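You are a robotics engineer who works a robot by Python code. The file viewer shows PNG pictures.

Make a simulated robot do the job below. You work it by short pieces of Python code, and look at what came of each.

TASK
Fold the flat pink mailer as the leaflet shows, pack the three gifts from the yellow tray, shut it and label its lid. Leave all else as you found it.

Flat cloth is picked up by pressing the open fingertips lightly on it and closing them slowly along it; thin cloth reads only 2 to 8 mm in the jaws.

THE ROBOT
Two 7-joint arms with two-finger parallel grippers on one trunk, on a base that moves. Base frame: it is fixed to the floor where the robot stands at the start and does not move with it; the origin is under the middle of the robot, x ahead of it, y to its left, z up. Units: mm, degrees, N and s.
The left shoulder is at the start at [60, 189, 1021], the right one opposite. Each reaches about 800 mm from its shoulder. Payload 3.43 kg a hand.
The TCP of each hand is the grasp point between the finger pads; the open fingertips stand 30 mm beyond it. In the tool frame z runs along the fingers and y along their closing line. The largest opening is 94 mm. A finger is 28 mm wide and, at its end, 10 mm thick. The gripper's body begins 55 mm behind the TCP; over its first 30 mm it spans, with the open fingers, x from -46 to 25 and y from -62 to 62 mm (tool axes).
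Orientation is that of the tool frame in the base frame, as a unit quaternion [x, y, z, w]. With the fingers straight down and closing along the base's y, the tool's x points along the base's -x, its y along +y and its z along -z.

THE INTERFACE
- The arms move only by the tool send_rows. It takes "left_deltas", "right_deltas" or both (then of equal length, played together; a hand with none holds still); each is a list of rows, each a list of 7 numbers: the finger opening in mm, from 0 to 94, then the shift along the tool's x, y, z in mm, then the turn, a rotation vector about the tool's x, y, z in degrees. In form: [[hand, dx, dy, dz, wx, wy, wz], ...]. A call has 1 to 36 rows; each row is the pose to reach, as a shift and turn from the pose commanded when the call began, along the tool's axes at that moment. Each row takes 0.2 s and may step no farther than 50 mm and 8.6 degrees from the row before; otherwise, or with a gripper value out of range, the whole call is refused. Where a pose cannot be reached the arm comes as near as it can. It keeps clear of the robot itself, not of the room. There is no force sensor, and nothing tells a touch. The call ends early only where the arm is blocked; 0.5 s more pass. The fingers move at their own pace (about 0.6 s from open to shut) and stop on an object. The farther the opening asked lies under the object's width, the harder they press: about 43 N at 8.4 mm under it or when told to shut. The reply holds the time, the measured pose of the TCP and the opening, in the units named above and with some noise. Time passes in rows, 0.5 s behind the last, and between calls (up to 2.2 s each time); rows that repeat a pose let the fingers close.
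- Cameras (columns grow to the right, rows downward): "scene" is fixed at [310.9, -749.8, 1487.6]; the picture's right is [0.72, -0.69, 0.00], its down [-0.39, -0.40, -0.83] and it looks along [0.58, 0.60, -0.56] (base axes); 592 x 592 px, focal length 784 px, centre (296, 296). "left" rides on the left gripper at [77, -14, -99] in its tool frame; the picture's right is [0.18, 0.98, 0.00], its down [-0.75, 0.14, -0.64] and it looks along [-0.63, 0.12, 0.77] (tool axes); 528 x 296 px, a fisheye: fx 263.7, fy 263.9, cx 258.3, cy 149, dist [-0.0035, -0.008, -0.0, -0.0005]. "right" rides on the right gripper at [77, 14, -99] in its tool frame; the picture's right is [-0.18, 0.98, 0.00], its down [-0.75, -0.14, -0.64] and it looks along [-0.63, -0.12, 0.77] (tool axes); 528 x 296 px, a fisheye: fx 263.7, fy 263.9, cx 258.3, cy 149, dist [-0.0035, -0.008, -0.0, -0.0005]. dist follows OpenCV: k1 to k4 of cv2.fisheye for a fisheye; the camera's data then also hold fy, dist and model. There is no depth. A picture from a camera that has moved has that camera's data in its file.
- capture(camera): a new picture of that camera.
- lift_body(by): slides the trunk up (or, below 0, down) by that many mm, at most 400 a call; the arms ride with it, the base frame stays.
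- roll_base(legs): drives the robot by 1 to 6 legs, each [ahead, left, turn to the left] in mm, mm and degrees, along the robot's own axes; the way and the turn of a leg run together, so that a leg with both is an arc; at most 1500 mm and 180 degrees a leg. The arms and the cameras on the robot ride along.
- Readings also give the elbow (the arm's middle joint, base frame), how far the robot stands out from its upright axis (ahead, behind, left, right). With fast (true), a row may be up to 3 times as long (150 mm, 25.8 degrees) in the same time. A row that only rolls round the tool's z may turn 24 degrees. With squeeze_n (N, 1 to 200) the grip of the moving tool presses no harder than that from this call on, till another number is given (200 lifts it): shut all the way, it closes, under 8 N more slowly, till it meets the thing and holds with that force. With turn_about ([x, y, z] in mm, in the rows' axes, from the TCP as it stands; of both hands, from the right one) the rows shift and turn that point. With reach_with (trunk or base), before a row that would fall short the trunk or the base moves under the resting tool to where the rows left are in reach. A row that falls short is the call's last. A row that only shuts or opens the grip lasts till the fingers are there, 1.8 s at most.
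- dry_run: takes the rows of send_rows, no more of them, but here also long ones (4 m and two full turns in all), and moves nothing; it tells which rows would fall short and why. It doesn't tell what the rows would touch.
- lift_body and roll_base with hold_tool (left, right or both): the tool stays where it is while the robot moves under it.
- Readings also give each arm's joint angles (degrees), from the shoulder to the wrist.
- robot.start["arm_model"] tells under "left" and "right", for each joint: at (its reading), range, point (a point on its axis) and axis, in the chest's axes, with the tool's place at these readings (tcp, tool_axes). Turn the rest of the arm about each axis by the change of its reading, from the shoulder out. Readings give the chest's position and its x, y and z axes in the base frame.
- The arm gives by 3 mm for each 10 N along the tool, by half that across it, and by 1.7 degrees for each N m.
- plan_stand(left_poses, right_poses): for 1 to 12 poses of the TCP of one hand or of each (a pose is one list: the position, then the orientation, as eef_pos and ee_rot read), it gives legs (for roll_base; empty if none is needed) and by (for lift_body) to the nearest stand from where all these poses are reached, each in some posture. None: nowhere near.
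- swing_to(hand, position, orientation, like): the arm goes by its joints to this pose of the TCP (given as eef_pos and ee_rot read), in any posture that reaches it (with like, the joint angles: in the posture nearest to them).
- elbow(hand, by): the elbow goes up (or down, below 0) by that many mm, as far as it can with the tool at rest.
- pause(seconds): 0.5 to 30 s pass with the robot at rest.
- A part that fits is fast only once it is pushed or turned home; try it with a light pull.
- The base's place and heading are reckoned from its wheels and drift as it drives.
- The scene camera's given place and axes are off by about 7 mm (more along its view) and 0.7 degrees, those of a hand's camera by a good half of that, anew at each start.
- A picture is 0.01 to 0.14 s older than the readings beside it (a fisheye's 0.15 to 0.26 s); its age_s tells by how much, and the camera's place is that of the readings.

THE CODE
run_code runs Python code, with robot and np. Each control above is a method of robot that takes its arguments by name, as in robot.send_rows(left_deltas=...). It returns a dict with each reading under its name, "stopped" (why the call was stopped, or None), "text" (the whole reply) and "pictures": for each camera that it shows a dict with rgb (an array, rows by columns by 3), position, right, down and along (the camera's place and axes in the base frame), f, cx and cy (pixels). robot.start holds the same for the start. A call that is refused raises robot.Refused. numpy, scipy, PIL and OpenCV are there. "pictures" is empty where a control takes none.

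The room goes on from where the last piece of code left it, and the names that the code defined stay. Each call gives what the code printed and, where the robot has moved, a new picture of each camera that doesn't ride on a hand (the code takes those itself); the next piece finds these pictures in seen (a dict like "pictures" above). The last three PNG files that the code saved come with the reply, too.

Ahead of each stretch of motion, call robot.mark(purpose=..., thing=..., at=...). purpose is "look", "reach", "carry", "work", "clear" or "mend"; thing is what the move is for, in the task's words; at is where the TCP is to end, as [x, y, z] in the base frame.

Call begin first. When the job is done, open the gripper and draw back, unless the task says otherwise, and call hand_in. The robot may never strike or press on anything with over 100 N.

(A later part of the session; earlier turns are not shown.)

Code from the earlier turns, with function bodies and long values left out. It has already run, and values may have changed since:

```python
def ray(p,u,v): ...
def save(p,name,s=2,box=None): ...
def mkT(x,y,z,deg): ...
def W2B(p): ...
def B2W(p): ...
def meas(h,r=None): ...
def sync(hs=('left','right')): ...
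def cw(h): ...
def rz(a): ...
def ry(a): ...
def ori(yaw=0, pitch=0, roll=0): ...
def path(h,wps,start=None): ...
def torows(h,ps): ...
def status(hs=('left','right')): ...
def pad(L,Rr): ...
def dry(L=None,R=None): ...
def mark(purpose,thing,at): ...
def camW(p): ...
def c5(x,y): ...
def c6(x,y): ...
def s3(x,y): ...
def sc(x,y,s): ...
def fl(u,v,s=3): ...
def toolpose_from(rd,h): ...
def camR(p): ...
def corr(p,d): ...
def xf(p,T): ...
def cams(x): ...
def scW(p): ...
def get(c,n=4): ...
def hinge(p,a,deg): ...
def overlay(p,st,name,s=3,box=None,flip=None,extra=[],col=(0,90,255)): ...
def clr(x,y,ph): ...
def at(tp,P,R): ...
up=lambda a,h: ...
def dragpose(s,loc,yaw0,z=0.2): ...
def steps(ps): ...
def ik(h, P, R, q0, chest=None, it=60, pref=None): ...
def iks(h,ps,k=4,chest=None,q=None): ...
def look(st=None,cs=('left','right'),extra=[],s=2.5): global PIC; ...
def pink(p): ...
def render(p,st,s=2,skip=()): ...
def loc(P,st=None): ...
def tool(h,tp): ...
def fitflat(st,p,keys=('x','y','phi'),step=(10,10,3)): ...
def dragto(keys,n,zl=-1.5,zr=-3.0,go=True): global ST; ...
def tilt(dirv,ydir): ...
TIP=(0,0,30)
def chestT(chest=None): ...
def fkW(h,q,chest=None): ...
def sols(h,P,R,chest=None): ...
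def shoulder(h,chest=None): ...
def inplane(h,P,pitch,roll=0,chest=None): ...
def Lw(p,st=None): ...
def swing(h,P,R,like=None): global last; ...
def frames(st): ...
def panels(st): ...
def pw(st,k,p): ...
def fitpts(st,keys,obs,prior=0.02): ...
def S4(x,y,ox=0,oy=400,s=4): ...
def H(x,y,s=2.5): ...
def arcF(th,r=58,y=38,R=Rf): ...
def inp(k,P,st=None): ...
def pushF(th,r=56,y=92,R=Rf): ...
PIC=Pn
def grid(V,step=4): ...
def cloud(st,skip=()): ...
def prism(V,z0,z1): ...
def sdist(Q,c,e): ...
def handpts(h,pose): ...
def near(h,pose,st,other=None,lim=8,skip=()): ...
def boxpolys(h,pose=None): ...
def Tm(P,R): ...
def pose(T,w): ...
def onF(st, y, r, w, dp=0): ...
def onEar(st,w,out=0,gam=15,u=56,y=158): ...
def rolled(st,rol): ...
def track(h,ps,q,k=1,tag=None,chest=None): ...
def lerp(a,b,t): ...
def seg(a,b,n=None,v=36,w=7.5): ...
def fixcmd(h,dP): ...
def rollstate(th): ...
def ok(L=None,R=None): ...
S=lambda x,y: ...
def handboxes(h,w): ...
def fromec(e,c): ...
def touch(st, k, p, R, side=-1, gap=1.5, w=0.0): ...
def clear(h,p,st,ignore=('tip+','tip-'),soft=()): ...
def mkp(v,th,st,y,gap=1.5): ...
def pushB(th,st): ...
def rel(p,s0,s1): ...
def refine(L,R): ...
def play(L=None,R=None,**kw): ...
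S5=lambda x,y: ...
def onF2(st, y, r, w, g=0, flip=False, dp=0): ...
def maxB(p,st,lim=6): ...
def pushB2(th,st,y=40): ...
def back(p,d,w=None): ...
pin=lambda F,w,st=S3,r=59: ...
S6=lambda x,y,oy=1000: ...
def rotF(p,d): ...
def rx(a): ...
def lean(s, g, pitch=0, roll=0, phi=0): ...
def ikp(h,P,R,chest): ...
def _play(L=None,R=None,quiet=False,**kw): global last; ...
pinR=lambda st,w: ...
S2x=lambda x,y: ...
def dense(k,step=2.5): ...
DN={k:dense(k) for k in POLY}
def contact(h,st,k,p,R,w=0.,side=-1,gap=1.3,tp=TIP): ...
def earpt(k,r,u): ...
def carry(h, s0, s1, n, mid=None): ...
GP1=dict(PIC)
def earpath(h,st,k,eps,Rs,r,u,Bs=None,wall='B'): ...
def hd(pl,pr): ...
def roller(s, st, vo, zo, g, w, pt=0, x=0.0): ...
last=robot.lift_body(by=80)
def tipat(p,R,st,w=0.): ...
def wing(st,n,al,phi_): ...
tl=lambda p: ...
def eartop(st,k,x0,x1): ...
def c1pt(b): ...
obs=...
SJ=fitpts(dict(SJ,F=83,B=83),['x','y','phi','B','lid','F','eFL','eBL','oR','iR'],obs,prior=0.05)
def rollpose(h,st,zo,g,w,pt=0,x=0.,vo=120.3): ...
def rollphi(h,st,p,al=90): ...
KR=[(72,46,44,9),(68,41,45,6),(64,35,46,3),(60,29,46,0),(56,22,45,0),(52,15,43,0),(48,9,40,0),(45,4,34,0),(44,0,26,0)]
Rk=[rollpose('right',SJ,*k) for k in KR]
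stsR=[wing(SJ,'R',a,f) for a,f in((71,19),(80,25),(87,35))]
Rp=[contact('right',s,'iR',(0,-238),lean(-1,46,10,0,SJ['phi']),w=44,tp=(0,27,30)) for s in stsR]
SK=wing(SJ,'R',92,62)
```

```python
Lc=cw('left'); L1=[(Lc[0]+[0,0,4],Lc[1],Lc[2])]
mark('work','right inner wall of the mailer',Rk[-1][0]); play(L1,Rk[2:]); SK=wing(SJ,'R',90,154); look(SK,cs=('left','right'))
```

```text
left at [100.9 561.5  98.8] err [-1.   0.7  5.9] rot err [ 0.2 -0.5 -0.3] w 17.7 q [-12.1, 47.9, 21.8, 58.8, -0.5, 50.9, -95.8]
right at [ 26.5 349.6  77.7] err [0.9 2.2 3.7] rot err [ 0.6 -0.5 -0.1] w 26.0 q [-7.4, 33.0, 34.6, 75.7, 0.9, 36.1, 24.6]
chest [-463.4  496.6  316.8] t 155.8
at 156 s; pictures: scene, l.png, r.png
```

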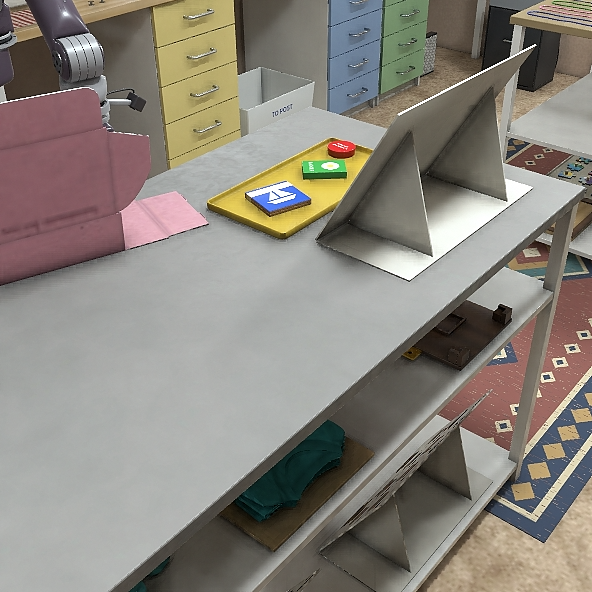

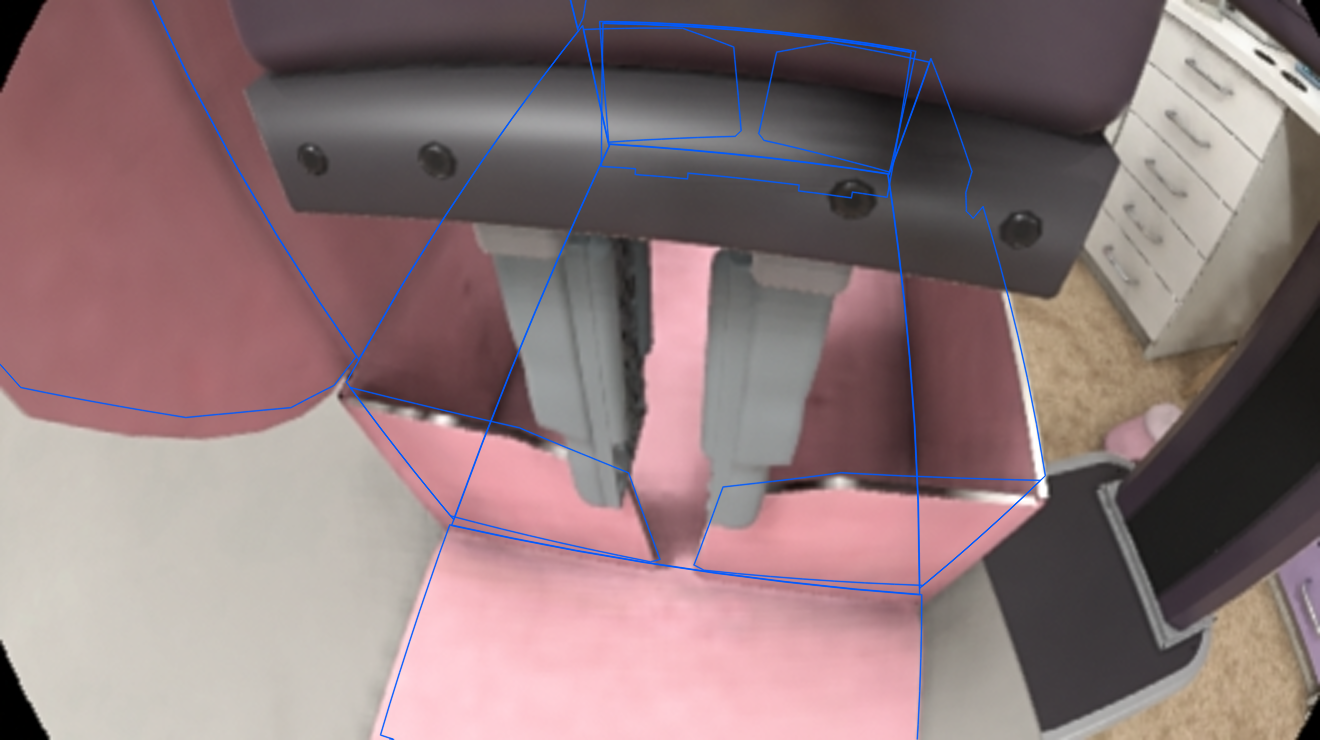

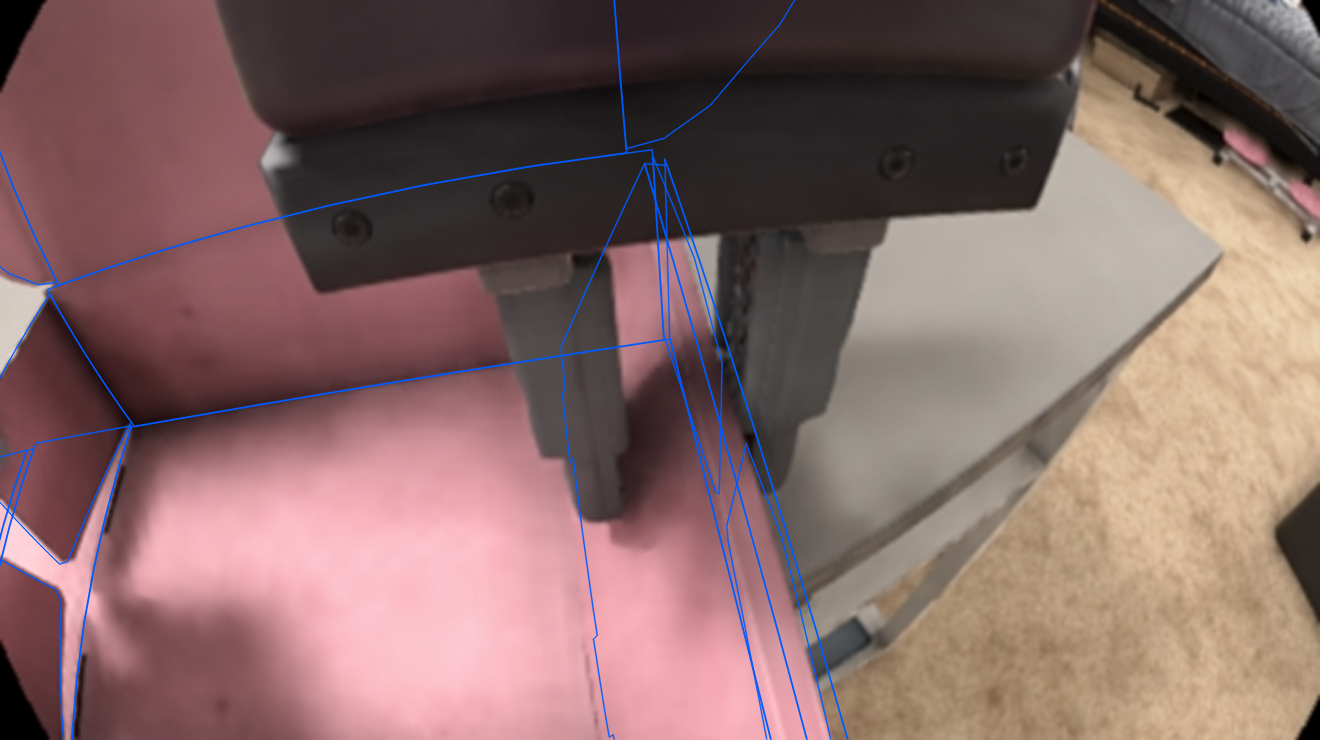

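```python
Rc=[rollpose('right',SJ,44,0,w) for w in(21,16,11,8)]; Rc+=[(Rc[-1][0],Rc[-1][1],3.)]
play(None,Rc); print(last['text']); SK=wing(dict(SJ,x=SJ['x']+0.8,y=SJ['y']+2.3),'R',90,180); look(SK,cs=('left','right'))
```

```text
left at [100.9 562.5  99.3] err [-1.   1.7  6.4] rot err [ 0.2 -0.5 -0.3] w 18.8 q [-12.1, 47.9, 21.9, 58.9, -0.5, 50.8, -95.8]
right at [ 23.1 341.8  76. ] err [0.5 2.9 2. ] rot err [ 0.3 -0.3  0. ] w 13.3 q [-6.4, 32.4, 35.1, 76.5, 0.7, 35.6, 23.8]
chest [-462.9  494.9  316.5] t 157.0
time: 157.0
left_eef_pos: [882.4, 324.6, 899.3]
left_ee_rot: [0.991, -0.136, 0.003, 0.004]
left_width: 18.8
left_joint angles: [-12.1, 47.9, 21.9, 58.9, -0.5, 50.8, -95.8]
left_elbow: [917.3, 554.5, 1242.8]
right_eef_pos: [656.6, 386.0, 876.0]
right_ee_rot: [0.795, 0.606, 0.001, 0.004]
right_width: 13.3
right_joint angles: [-6.4, 32.4, 35.1, 76.5, 0.7, 35.6, 23.8]
right_elbow: [626.3, 573.0, 1280.0]
right joints allow a turn about the tool's z of: [140.0, -190.0]
trunk travel left (down, up): [-686.0, 304.0]
robot x, y, heading: [776.2, 884.3, -87.6]
stands out: [616.0, 259.0, 267.0, 261.0]
chest position: [773.7, 881.9, 1116.5]
chest axes: [[0.0443, -0.999, -0.0014], [0.999, 0.0443, -0.0005], [0.0006, -0.0014, 1.0]]
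at 157 s; pictures: scene, l.png, r.png
```

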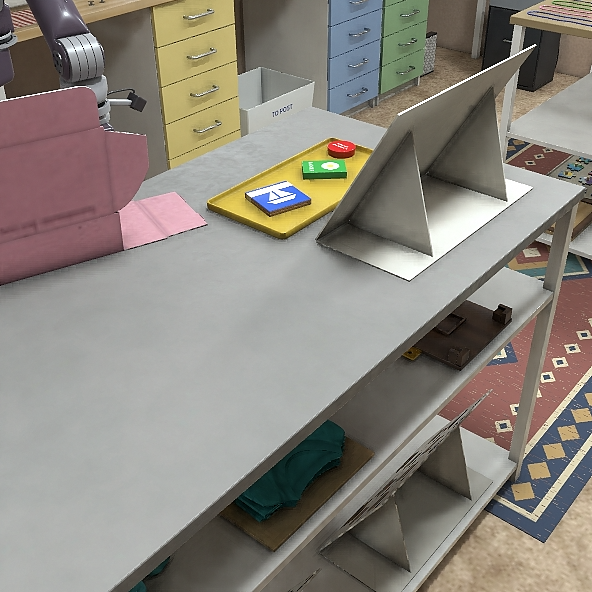

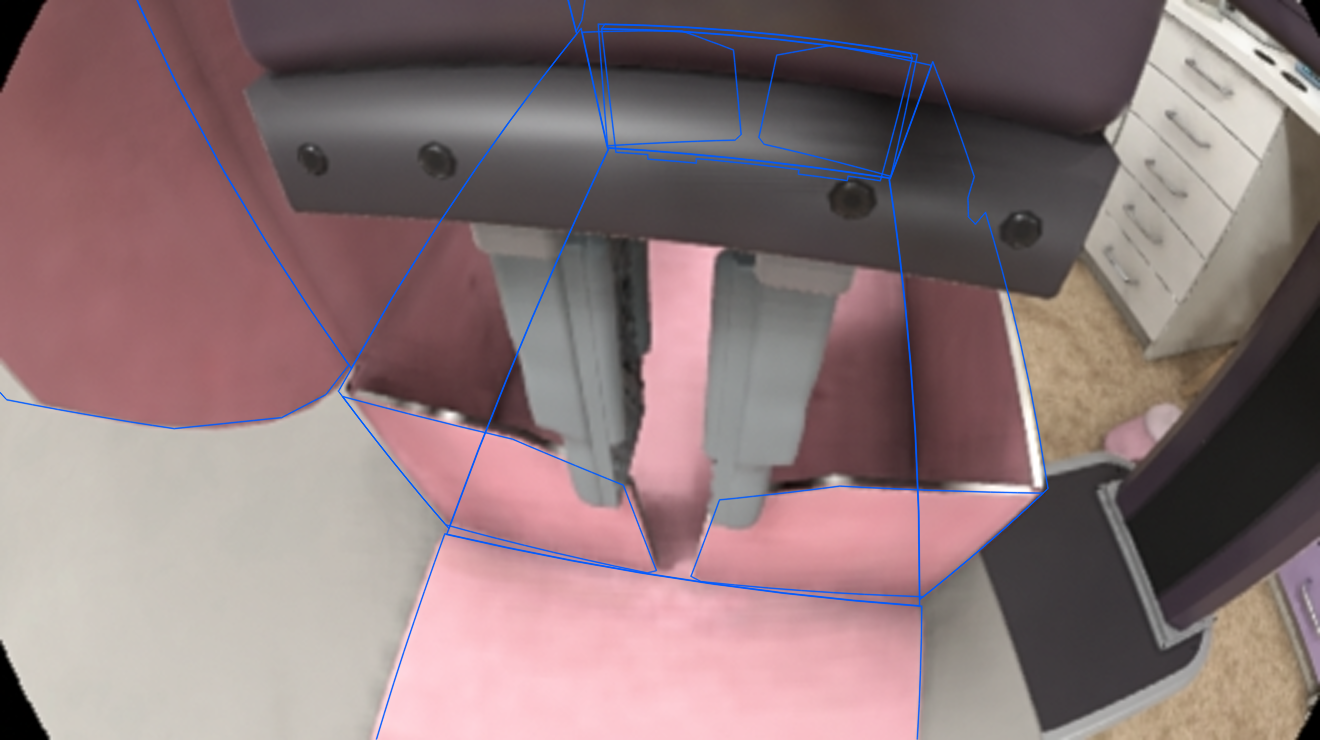

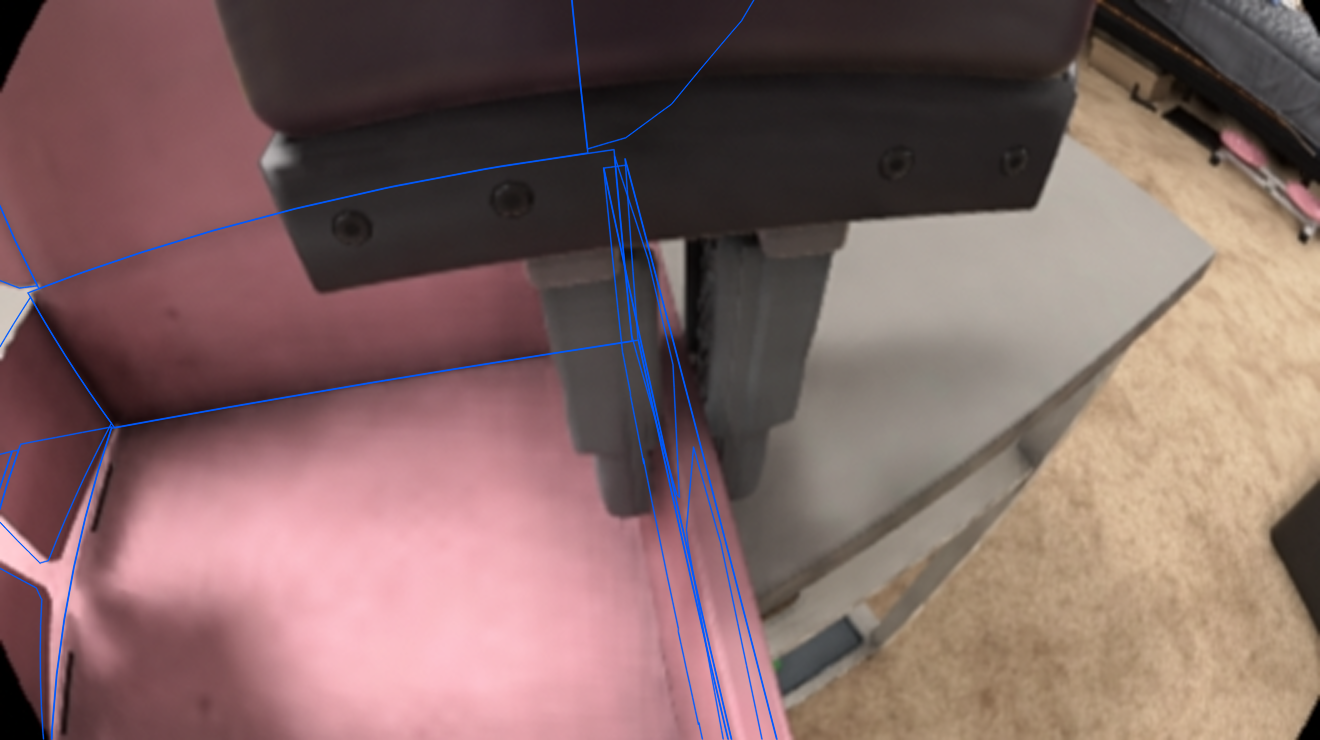

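```python
P0,R0_,_=cw('right')
R1=[(P0,R0_,17.),(P0+[0,0,-12],R0_,17.),(P0+[0,0,-24],R0_,17.),(P0+[0,0,-33],R0_,17.),(P0+[0,0,-33],R0_,3.)]
print([near('right',p,SK,cw('left'),lim=6,skip=('oR','iR','sR','eFR','eBR')) for p in R1])
mark('work','right inner wall of the mailer',R1[-1][0]); play(None,R1); look(SK,cs=('right',)); overlay(PIC['right'],None,'r2.png',s=5,box=(900,400,1900,1480))
```

```text
['', '', '', '', '']
left at [100.7 562.1  98.9] err [-1.2  1.3  6. ] rot err [ 0.2 -0.5 -0.4] w 18.8 q [-12.1, 47.9, 21.9, 58.9, -0.5, 50.8, -95.8]
right at [ 19.4 339.9  43.4] err [-3.1  0.9  2.4] rot err [-0.1 -0.3  0.2] w 12.8 q [-6.5, 36.3, 36.5, 75.0, -0.2, 31.8, 24.5]
chest [-463.7  494.4  316.4] t 158.7
at 159 s; pictures: scene, r.png, r2.png
```

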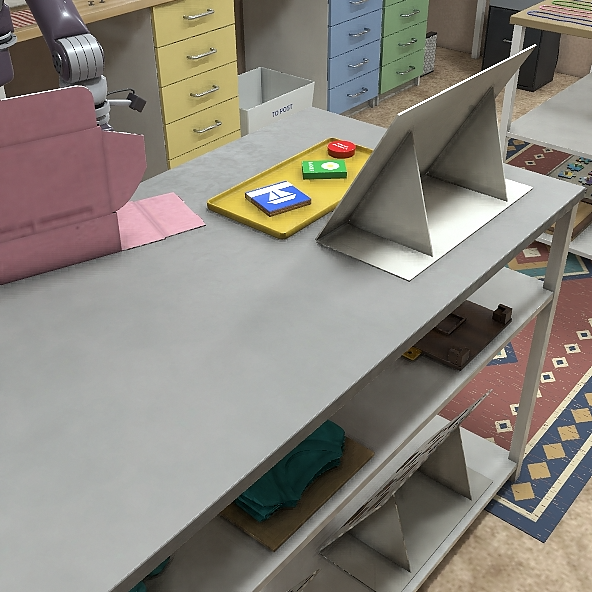

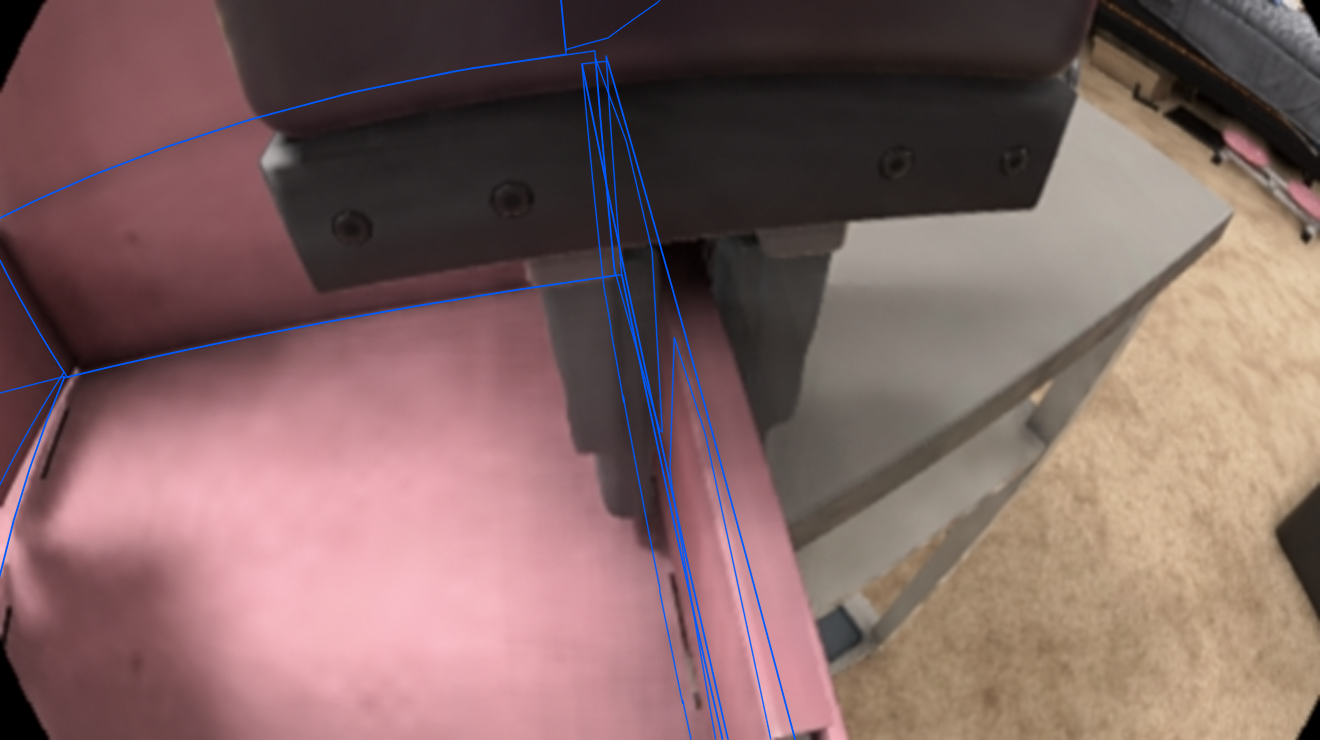

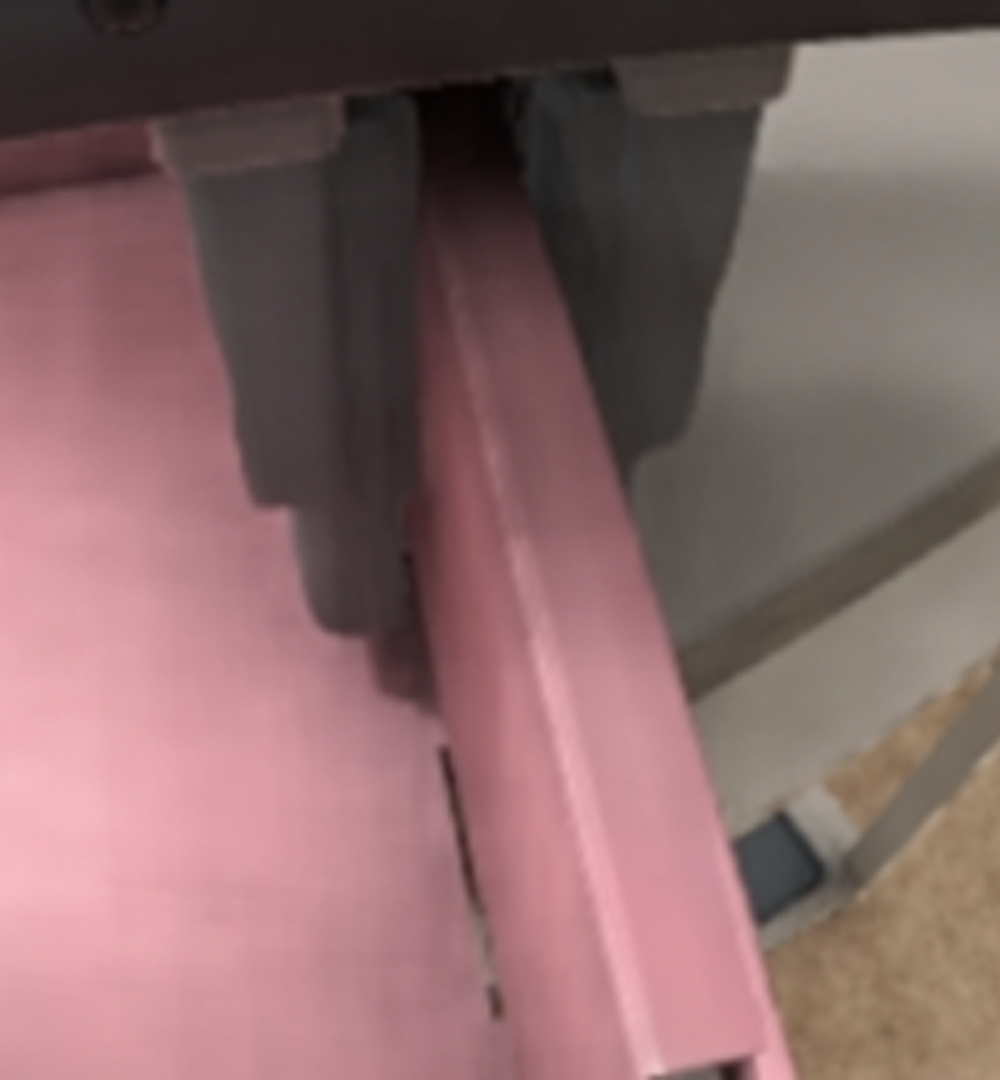

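```python
P0,R0_,_=cw('right')
play(None,[(P0,R0_,3.),(P0+[0,0,-3],R0_,3.),(P0+[0,0,-7],R0_,3.)],squeeze_n=8); print(last['text'][:200])
play(None,[(P0+[0,0,-7],R0_,30.)],squeeze_n=200)
look(SK,cs=('left','right')); overlay(PIC['right'],None,'r2.png',s=5,box=(900,400,1900,1480))
```

```text
left at [101.2 560.5  97.5] err [-0.7 -0.3  4.6] rot err [ 0.2 -0.5 -0.4] w 18.5 q [-12.0, 48.2, 21.8, 58.6, -0.5, 50.9, -95.8]
right at [ 21.1 339.2  39.4] err [-1.5  0.2  5.4] rot err [ 0.1 -0.4  0. ] w 13.5 q [-6.4, 37.3, 36.3, 74.1, 0.1, 32.0, 24.3]
chest [-465.1  493.9  317.6] t 159.9
time: 159.9
left_eef_pos: [880.4, 324.1, 897.5]
left_ee_rot: [0.991, -0.137, 0.003, 0.004]
left_width: 18.5
left_joint angles: [-12.0, 48.2, 21.8, 58.6, -0.5, 50.9, -95.8]
left_elbow: [919.1, 555.8, 1
left at [101.1 561.1  98. ] err [-0.8  0.3  5.1] rot err [ 0.3 -0.4 -0.3] w 18.5 q [-12.1, 47.9, 21.9, 59.0, -0.5, 50.8, -95.8]
right at [ 20.8 341.6  33.8] err [-1.8  2.7 -0.2] rot err [ 0.1 -0.4  0. ] w 29.8 q [-6.5, 37.6, 36.7, 74.2, 0.2, 31.2, 24.2]
chest [-462.6  494.2  317.4] t 160.6
at 161 s; pictures: scene, l.png, r.png, r2.png
```

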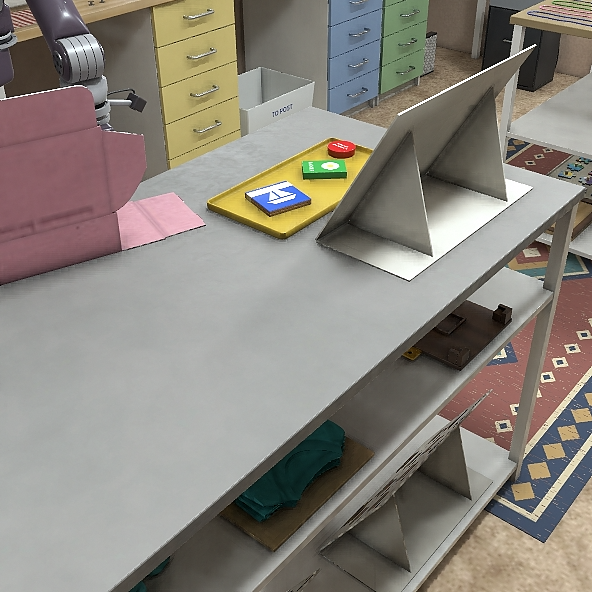

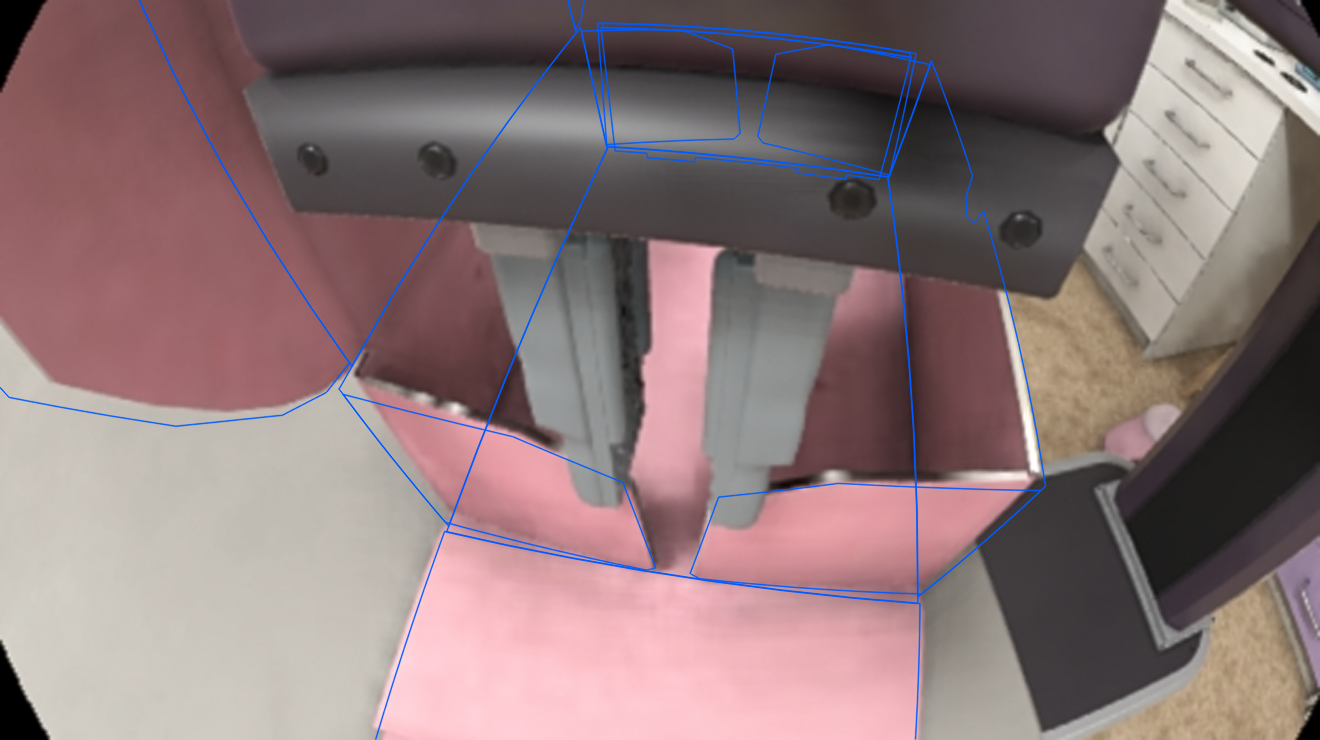

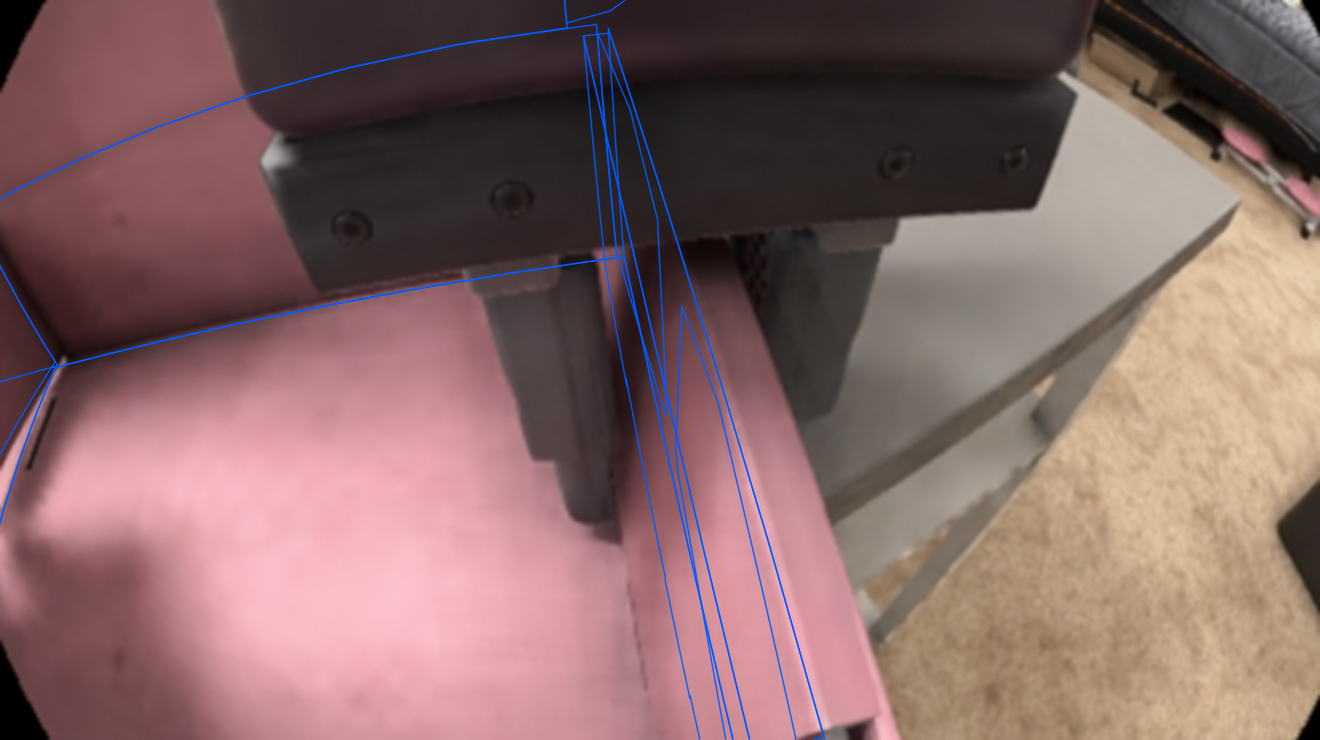

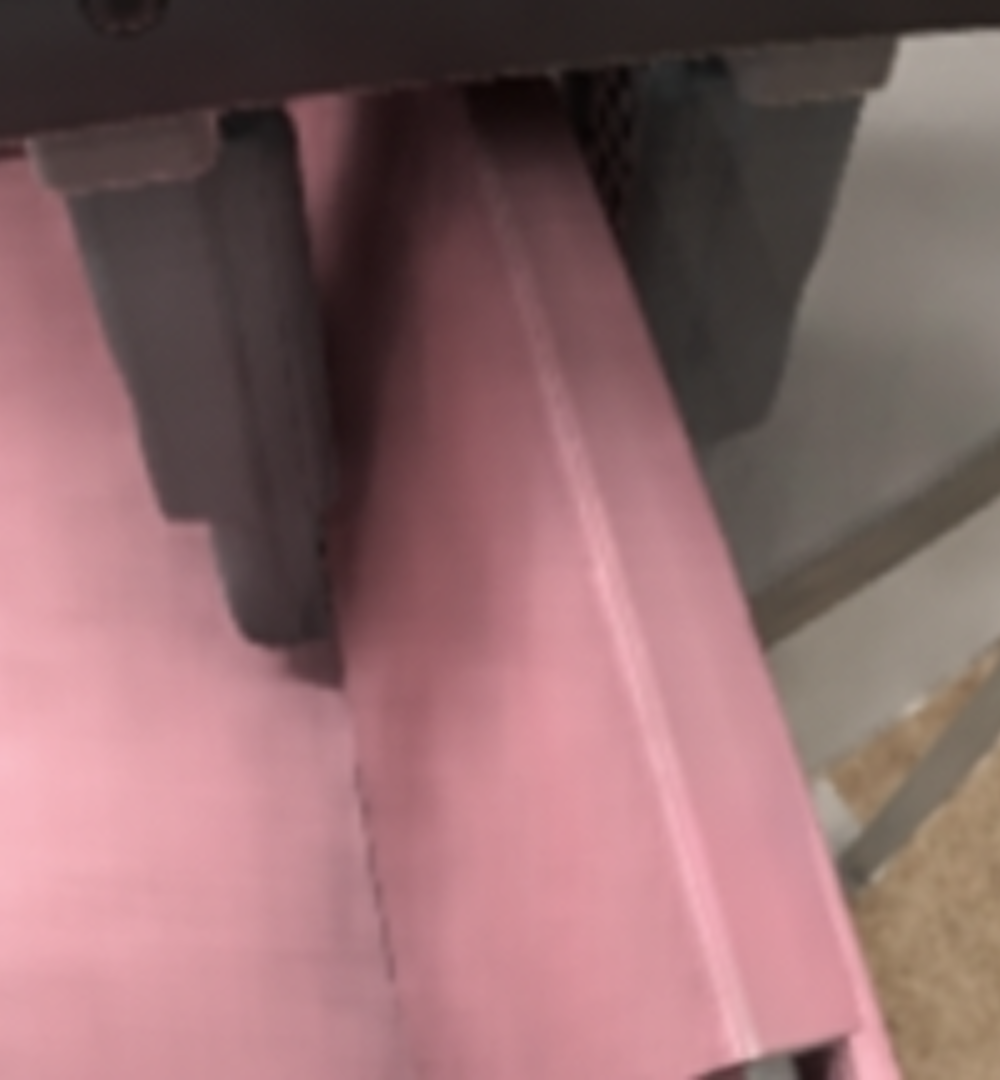

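```python
obs=[('scene','tuck',(374,94),(87,86.5)),('scene','dL',(278,175),(144,136)),('scene','iL',(73,275.5),(205,225)),('scene','iL',(-73,275.5),(170.5,193.5)),
('left','B',(153.7,116.2),H(357,374)),('left','F',(-153.7,116.2),H(1038,477)),('left','oL',(79.5,194.5),H(374,727)),('left','base',(78.75,118),H(448,520)),('left','base',(-78.75,118),H(917,590)),
('right','base',(55,112.3),H(53,400)),('right','base',(28,112.3),H(28,468)),('right','base',(78.75,116),H(64,357)),('right','sR',(-76,-194.5),H(877,718)),('right','sR',(-76,-201),H(822,728)),('right','iR',(-28,-275.5),H(628,580)),('right','iR',(-55,-275.5),H(648,697))]
SL=fitpts(dict(SK,oR=84,sR=85,iR=80,F=85,B=86),['x','y','phi','B','lid','F','oR','iR'],obs,prior=0.05)
print(loc(meas('right')[0],SL),loc(tool('left',TIP),SL))
look(SL,cs=('right','left')); save(GP1['scene'],'g.png',8,(140,20,230,160))
```

```text
{'x': 61.8, 'y': 446.4, 'phi': -19.9, 'z': 1.8, 'F': 83.3, 'rol': 0, 'pit': 0, 'B': 86.7, 'lid': -3.0, 'oL': 0, 'oR': 88.6, 'eBR': 88, 'dR': 0, 'eBL': 84.9, 'eFL': 85.0, 'eFR': 88, 'sR': 85, 'iR': 85.4} res [0.5 1.7 1.4 3.1 0.6 2.4 0.1 0.9 1.4 3.2 1.1 2.3 2.9 2.4 1.  0.7]
[  -2.9 -112.5   33.8] [ -2.  121.4  68. ]
at 161 s; pictures: r.png, l.png, g.png
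```

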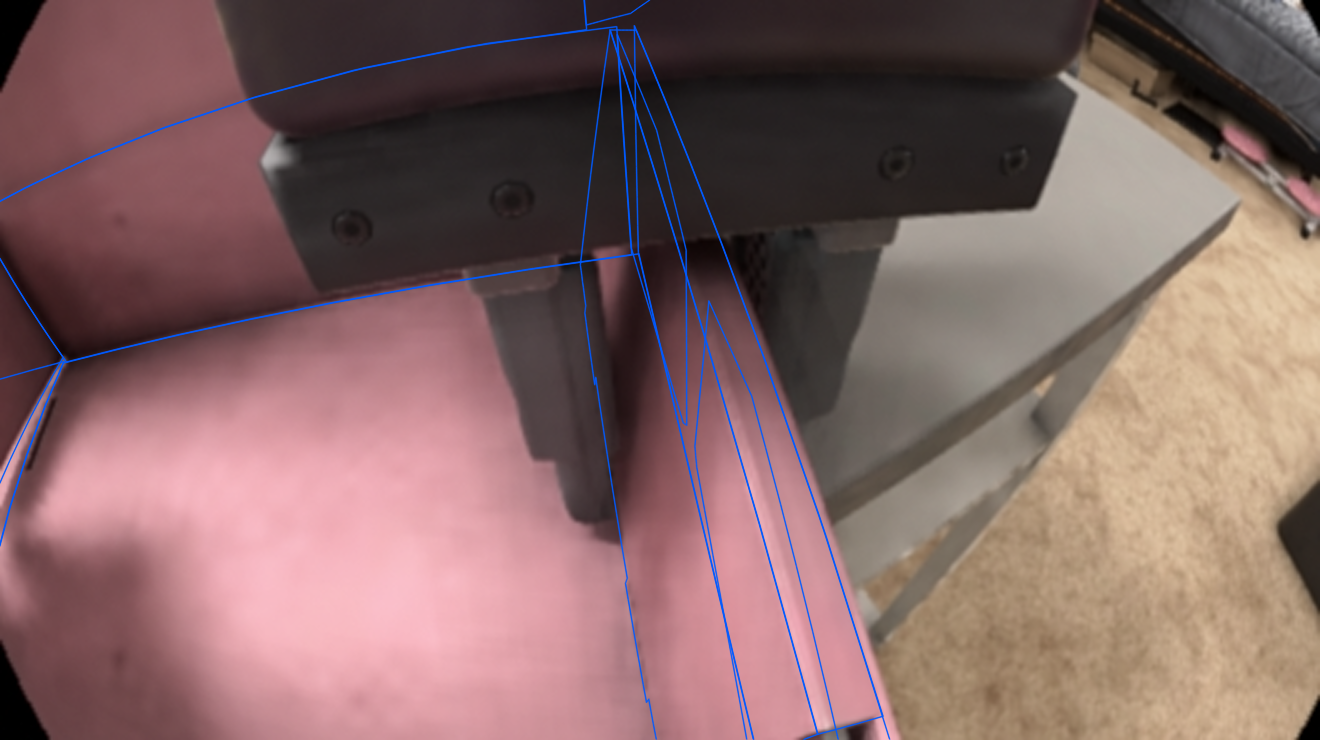

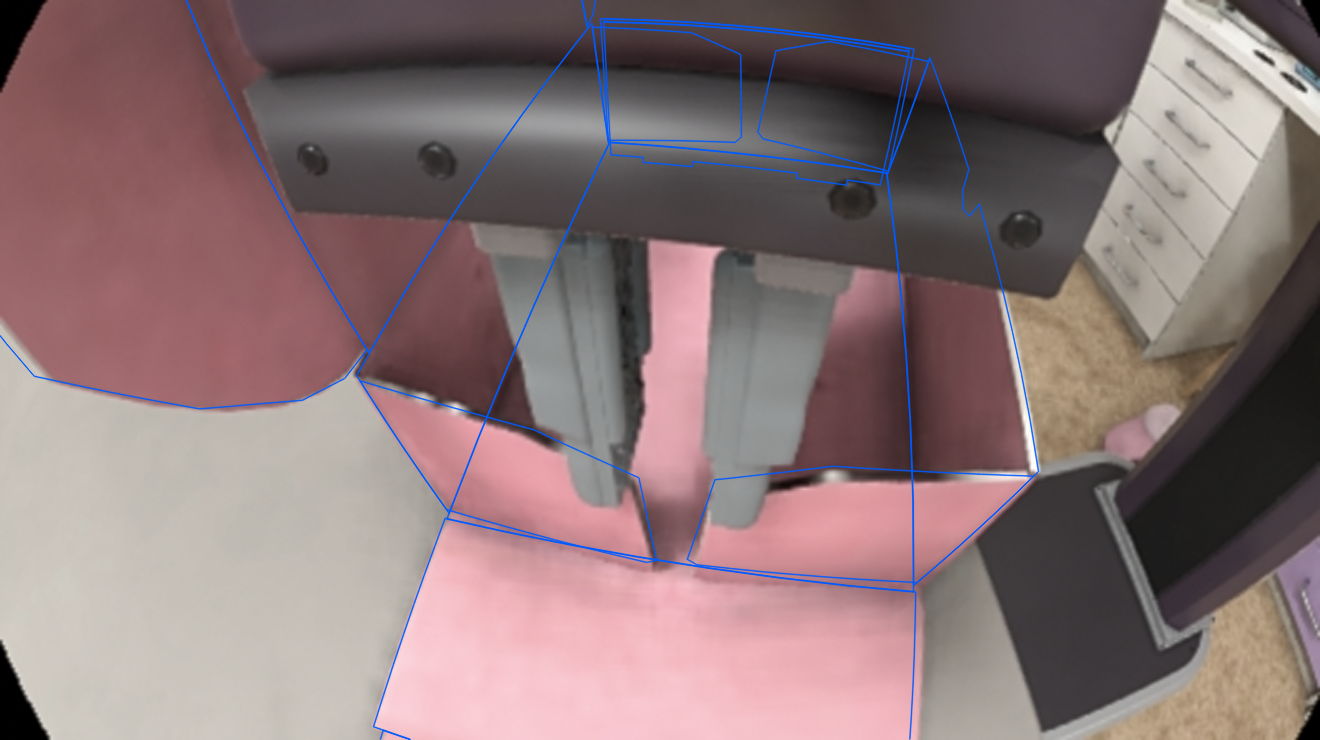

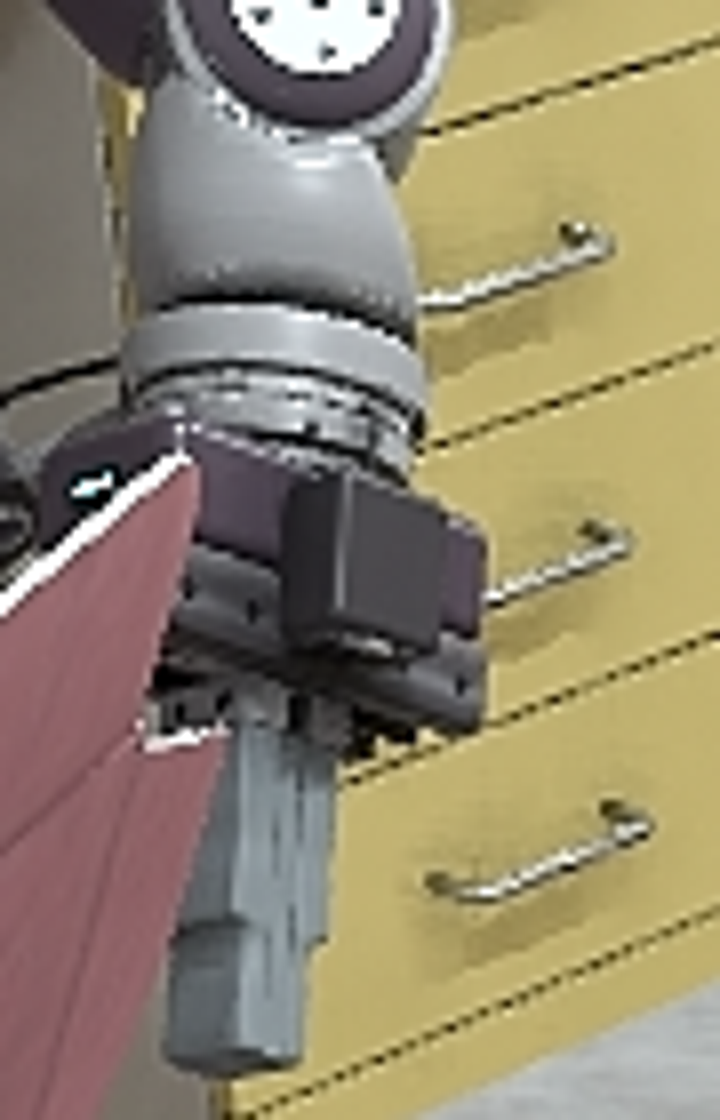

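```python
p=PIC['right']; Pm,Rm,_=meas('right')
for uv in((700,238),(560,254),(900,216)):
    o,d=ray(p,*H(*uv)); o=Rm.T@(o-Pm); d=Rm.T@d; print([ (o+d*(x-o[0])/d[0]).round(1) for x in(20,25)])
def palmpose(h,st,pt,x0,zedge,w,v=115.4,ze=-55,xe=25):
    s=1 if h=='left' else -1; R=lean(s,0,pt,0,st['phi']); P=at(TIP,Lw((x0,s*v,0),st),R); P[2]+=zedge-(P+R@np.array([xe,0,ze]))[2]; return (P,R,w)
pa=palmpose('right',SL,25,46,87,26); pb=palmpose('right',SL,25,46,79,13)
R1=path('right',[(pa[0]*0.5+cw('right')[0]*0.5+[0,0,3],lean(-1,0,12.5,0,SL['phi']),26,2),(*pa,2)])
for q in R1+[pb]: print(loc(q[0]+q[1]@TIP,SL).round(1),near('right',q,SL,cw('left'),lim=8,skip=('eFR','eBR','oR')))
iks('right',R1+[pb],1); print(ok(None,R1+[pb]))
```

```text
[array([ 20. ,  -1.4, -55.9]), array([ 25. ,  -0.1, -60.1])]
[array([ 20. ,  14.8, -56.3]), array([ 25. ,  14.6, -60.4])]
[array([ 20. , -27.3, -56.3]), array([ 25. , -23.8, -60.4])]
[  11.4 -114.6    9.1] tip+/base:6 tip+/iR:-0 fin+/iR:5 tip+/table:7 tip-/table:7
[  23.  -114.9   14.6] fin-/sR:8 tip+/iR:-0 fin+/iR:5
[  34.6 -115.1   17.4] fin-/sR:8 tip+/iR:-0 fin+/iR:5
[  46.  -115.4   20.5] tip+/iR:-0 fin+/iR:4
[  46.  -115.4   12.5] tip+/base:5 tip-/base:6 cam/F:5 fin+/sR:5 fin-/sR:2 body/sR:1 cam/sR:8 tip+/iR:-5 fin+/iR:-2 body/iR:1 cam/iR:8 tip+/table:6 tip-/table:6
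right 0 [ 30. 336.  39.] [-7. 38. 32. 81. -7. 23. 31.] 0.0
right 1 [ 38. 333.  44.] [ -8.  37.  31.  85. -20.  16.  45.] 0.0
right 2 [ 46. 330.  46.] [ -9.  32.  40.  82. -43.  12.  68.] 0.0
right 3 [ 54. 327.  48.] [ -9.  26.  53.  75. -69.  12.  94.] 0.0
right 4 [ 54. 327.  40.] [ -9.  29.  48.  78. -79.  12. 104.] 0.0
True
at 161 s; pictures: scene
```

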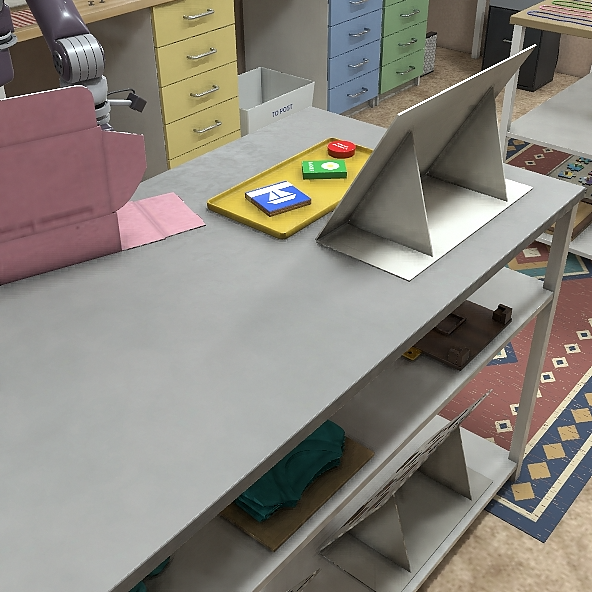

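```python
pp=lambda z,w,pt=30,x0=8: palmpose('right',SL,pt,x0,z,w,ze=-57.5,xe=22)
pa=pp(87,22)
R1=path('right',[(*pp(88.5,24,15,3),2),(*pa,2)])
for q in R1+[pp(78,13)]: print(loc(q[0]+q[1]@TIP,SL).round(1),near('right',q,SL,cw('left'),lim=8,skip=('eBR','oR','iR')))
iks('right',R1+[pp(73,13)],1)
if ok(None,R1+[pp(73,13)]):
    mark('work','right inner wall of the mailer',pp(76,3)[0])
    if play(None,R1+[pp(87,3)]):
        play(None,[pp(85,3),pp(81,3),pp(77,3),pp(73,3)],squeeze_n=14); print(last['text'][:60])
        look(wing(SL,'R',90,180),cs=('right',)); overlay(PIC['right'],None,'r2.png',s=5,box=(900,400,1900,1480))
        print('edge z',tool('right',(22,0,-57.5))[2],'tip',loc(tool('right',TIP),SL))
```

```text
[   1.4 -114.9    6.6] tip+/base:3 tip+/table:4 tip-/table:4
[   3.  -115.4    9.7] tip+/base:4 fin-/sR:7 body/sR:7 tip+/table:5 tip-/table:5
[   5.6 -115.4   15.7] fin-/sR:7 body/sR:6
[   8.  -115.4   22.2] tip-/eFR:8 fin-/eFR:8 fin-/sR:6 body/sR:5
[   8.  -115.4   13.2] tip+/base:5 tip-/base:6 tip-/eFR:3 fin-/eFR:3 body/eFR:-0 fin+/sR:5 fin-/sR:2 body/sR:-2 tip+/table:5 tip-/table:5
right 0 [ 20. 339.  36.] [ -8.  37.  33.  84. -10.  20.  35.] 0.0
right 1 [ 18. 340.  39.] [-10.  31.  41.  85. -35.  12.  62.] 0.0
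right 2 [ 17. 340.  43.] [-12.  19.  60.  77. -67.  12.  94.] 0.0
right 3 [ 16. 340.  48.] [ -14.   13.   69.   75. -100.   16.  129.] 0.0
right 4 [ 16. 340.  34.] [ -14.   22.   57.   83. -119.   18.  148.] 0.0
left at [100.8 560.7  97.9] err [-1.1 -0.1  5. ] rot err [ 0.3 -0.4 -0.4] w 18.6 q [-12.1, 48.0, 21.9, 58.8, -0.5, 50.9, -95.8]
right at [ 16.8 341.3  47.2] err [ 0.9  1.  -1. ] rot err [-0.1 -0.2  0.3] w 12.5 q [-14.0, 1.0, 91.8, 54.1, -67.0, 16.7, 94.3]
chest [-462.8  494.1  318.3] t 162.3
left at [101.5 560.6  98.3] err [-0.4 -0.2  5.4] rot err [ 0.3 -0.7 -0.3] w 18.6 q [-12.1, 48.3, 21.8, 58.6, -0.5, 50.8, -95.9]
right at [ 15.5 341.8  42.7] err [-0.5  1.5  8.5] rot err [0.1 0.1 0.1] w 14.0 q [-14.0, 2.6, 91.7, 53.0, -66.7, 16.7, 94.4]
chest [-463.9  494.1  316.1] t 163.7
time: 163.7
left_eef_pos: [880.5, 323.8, 898.3]
left_ee_rot:
edge z 81.62039873360149 tip [   7.  -114.1   16.7]
at 164 s; pictures: scene, r.png, r2.png
```

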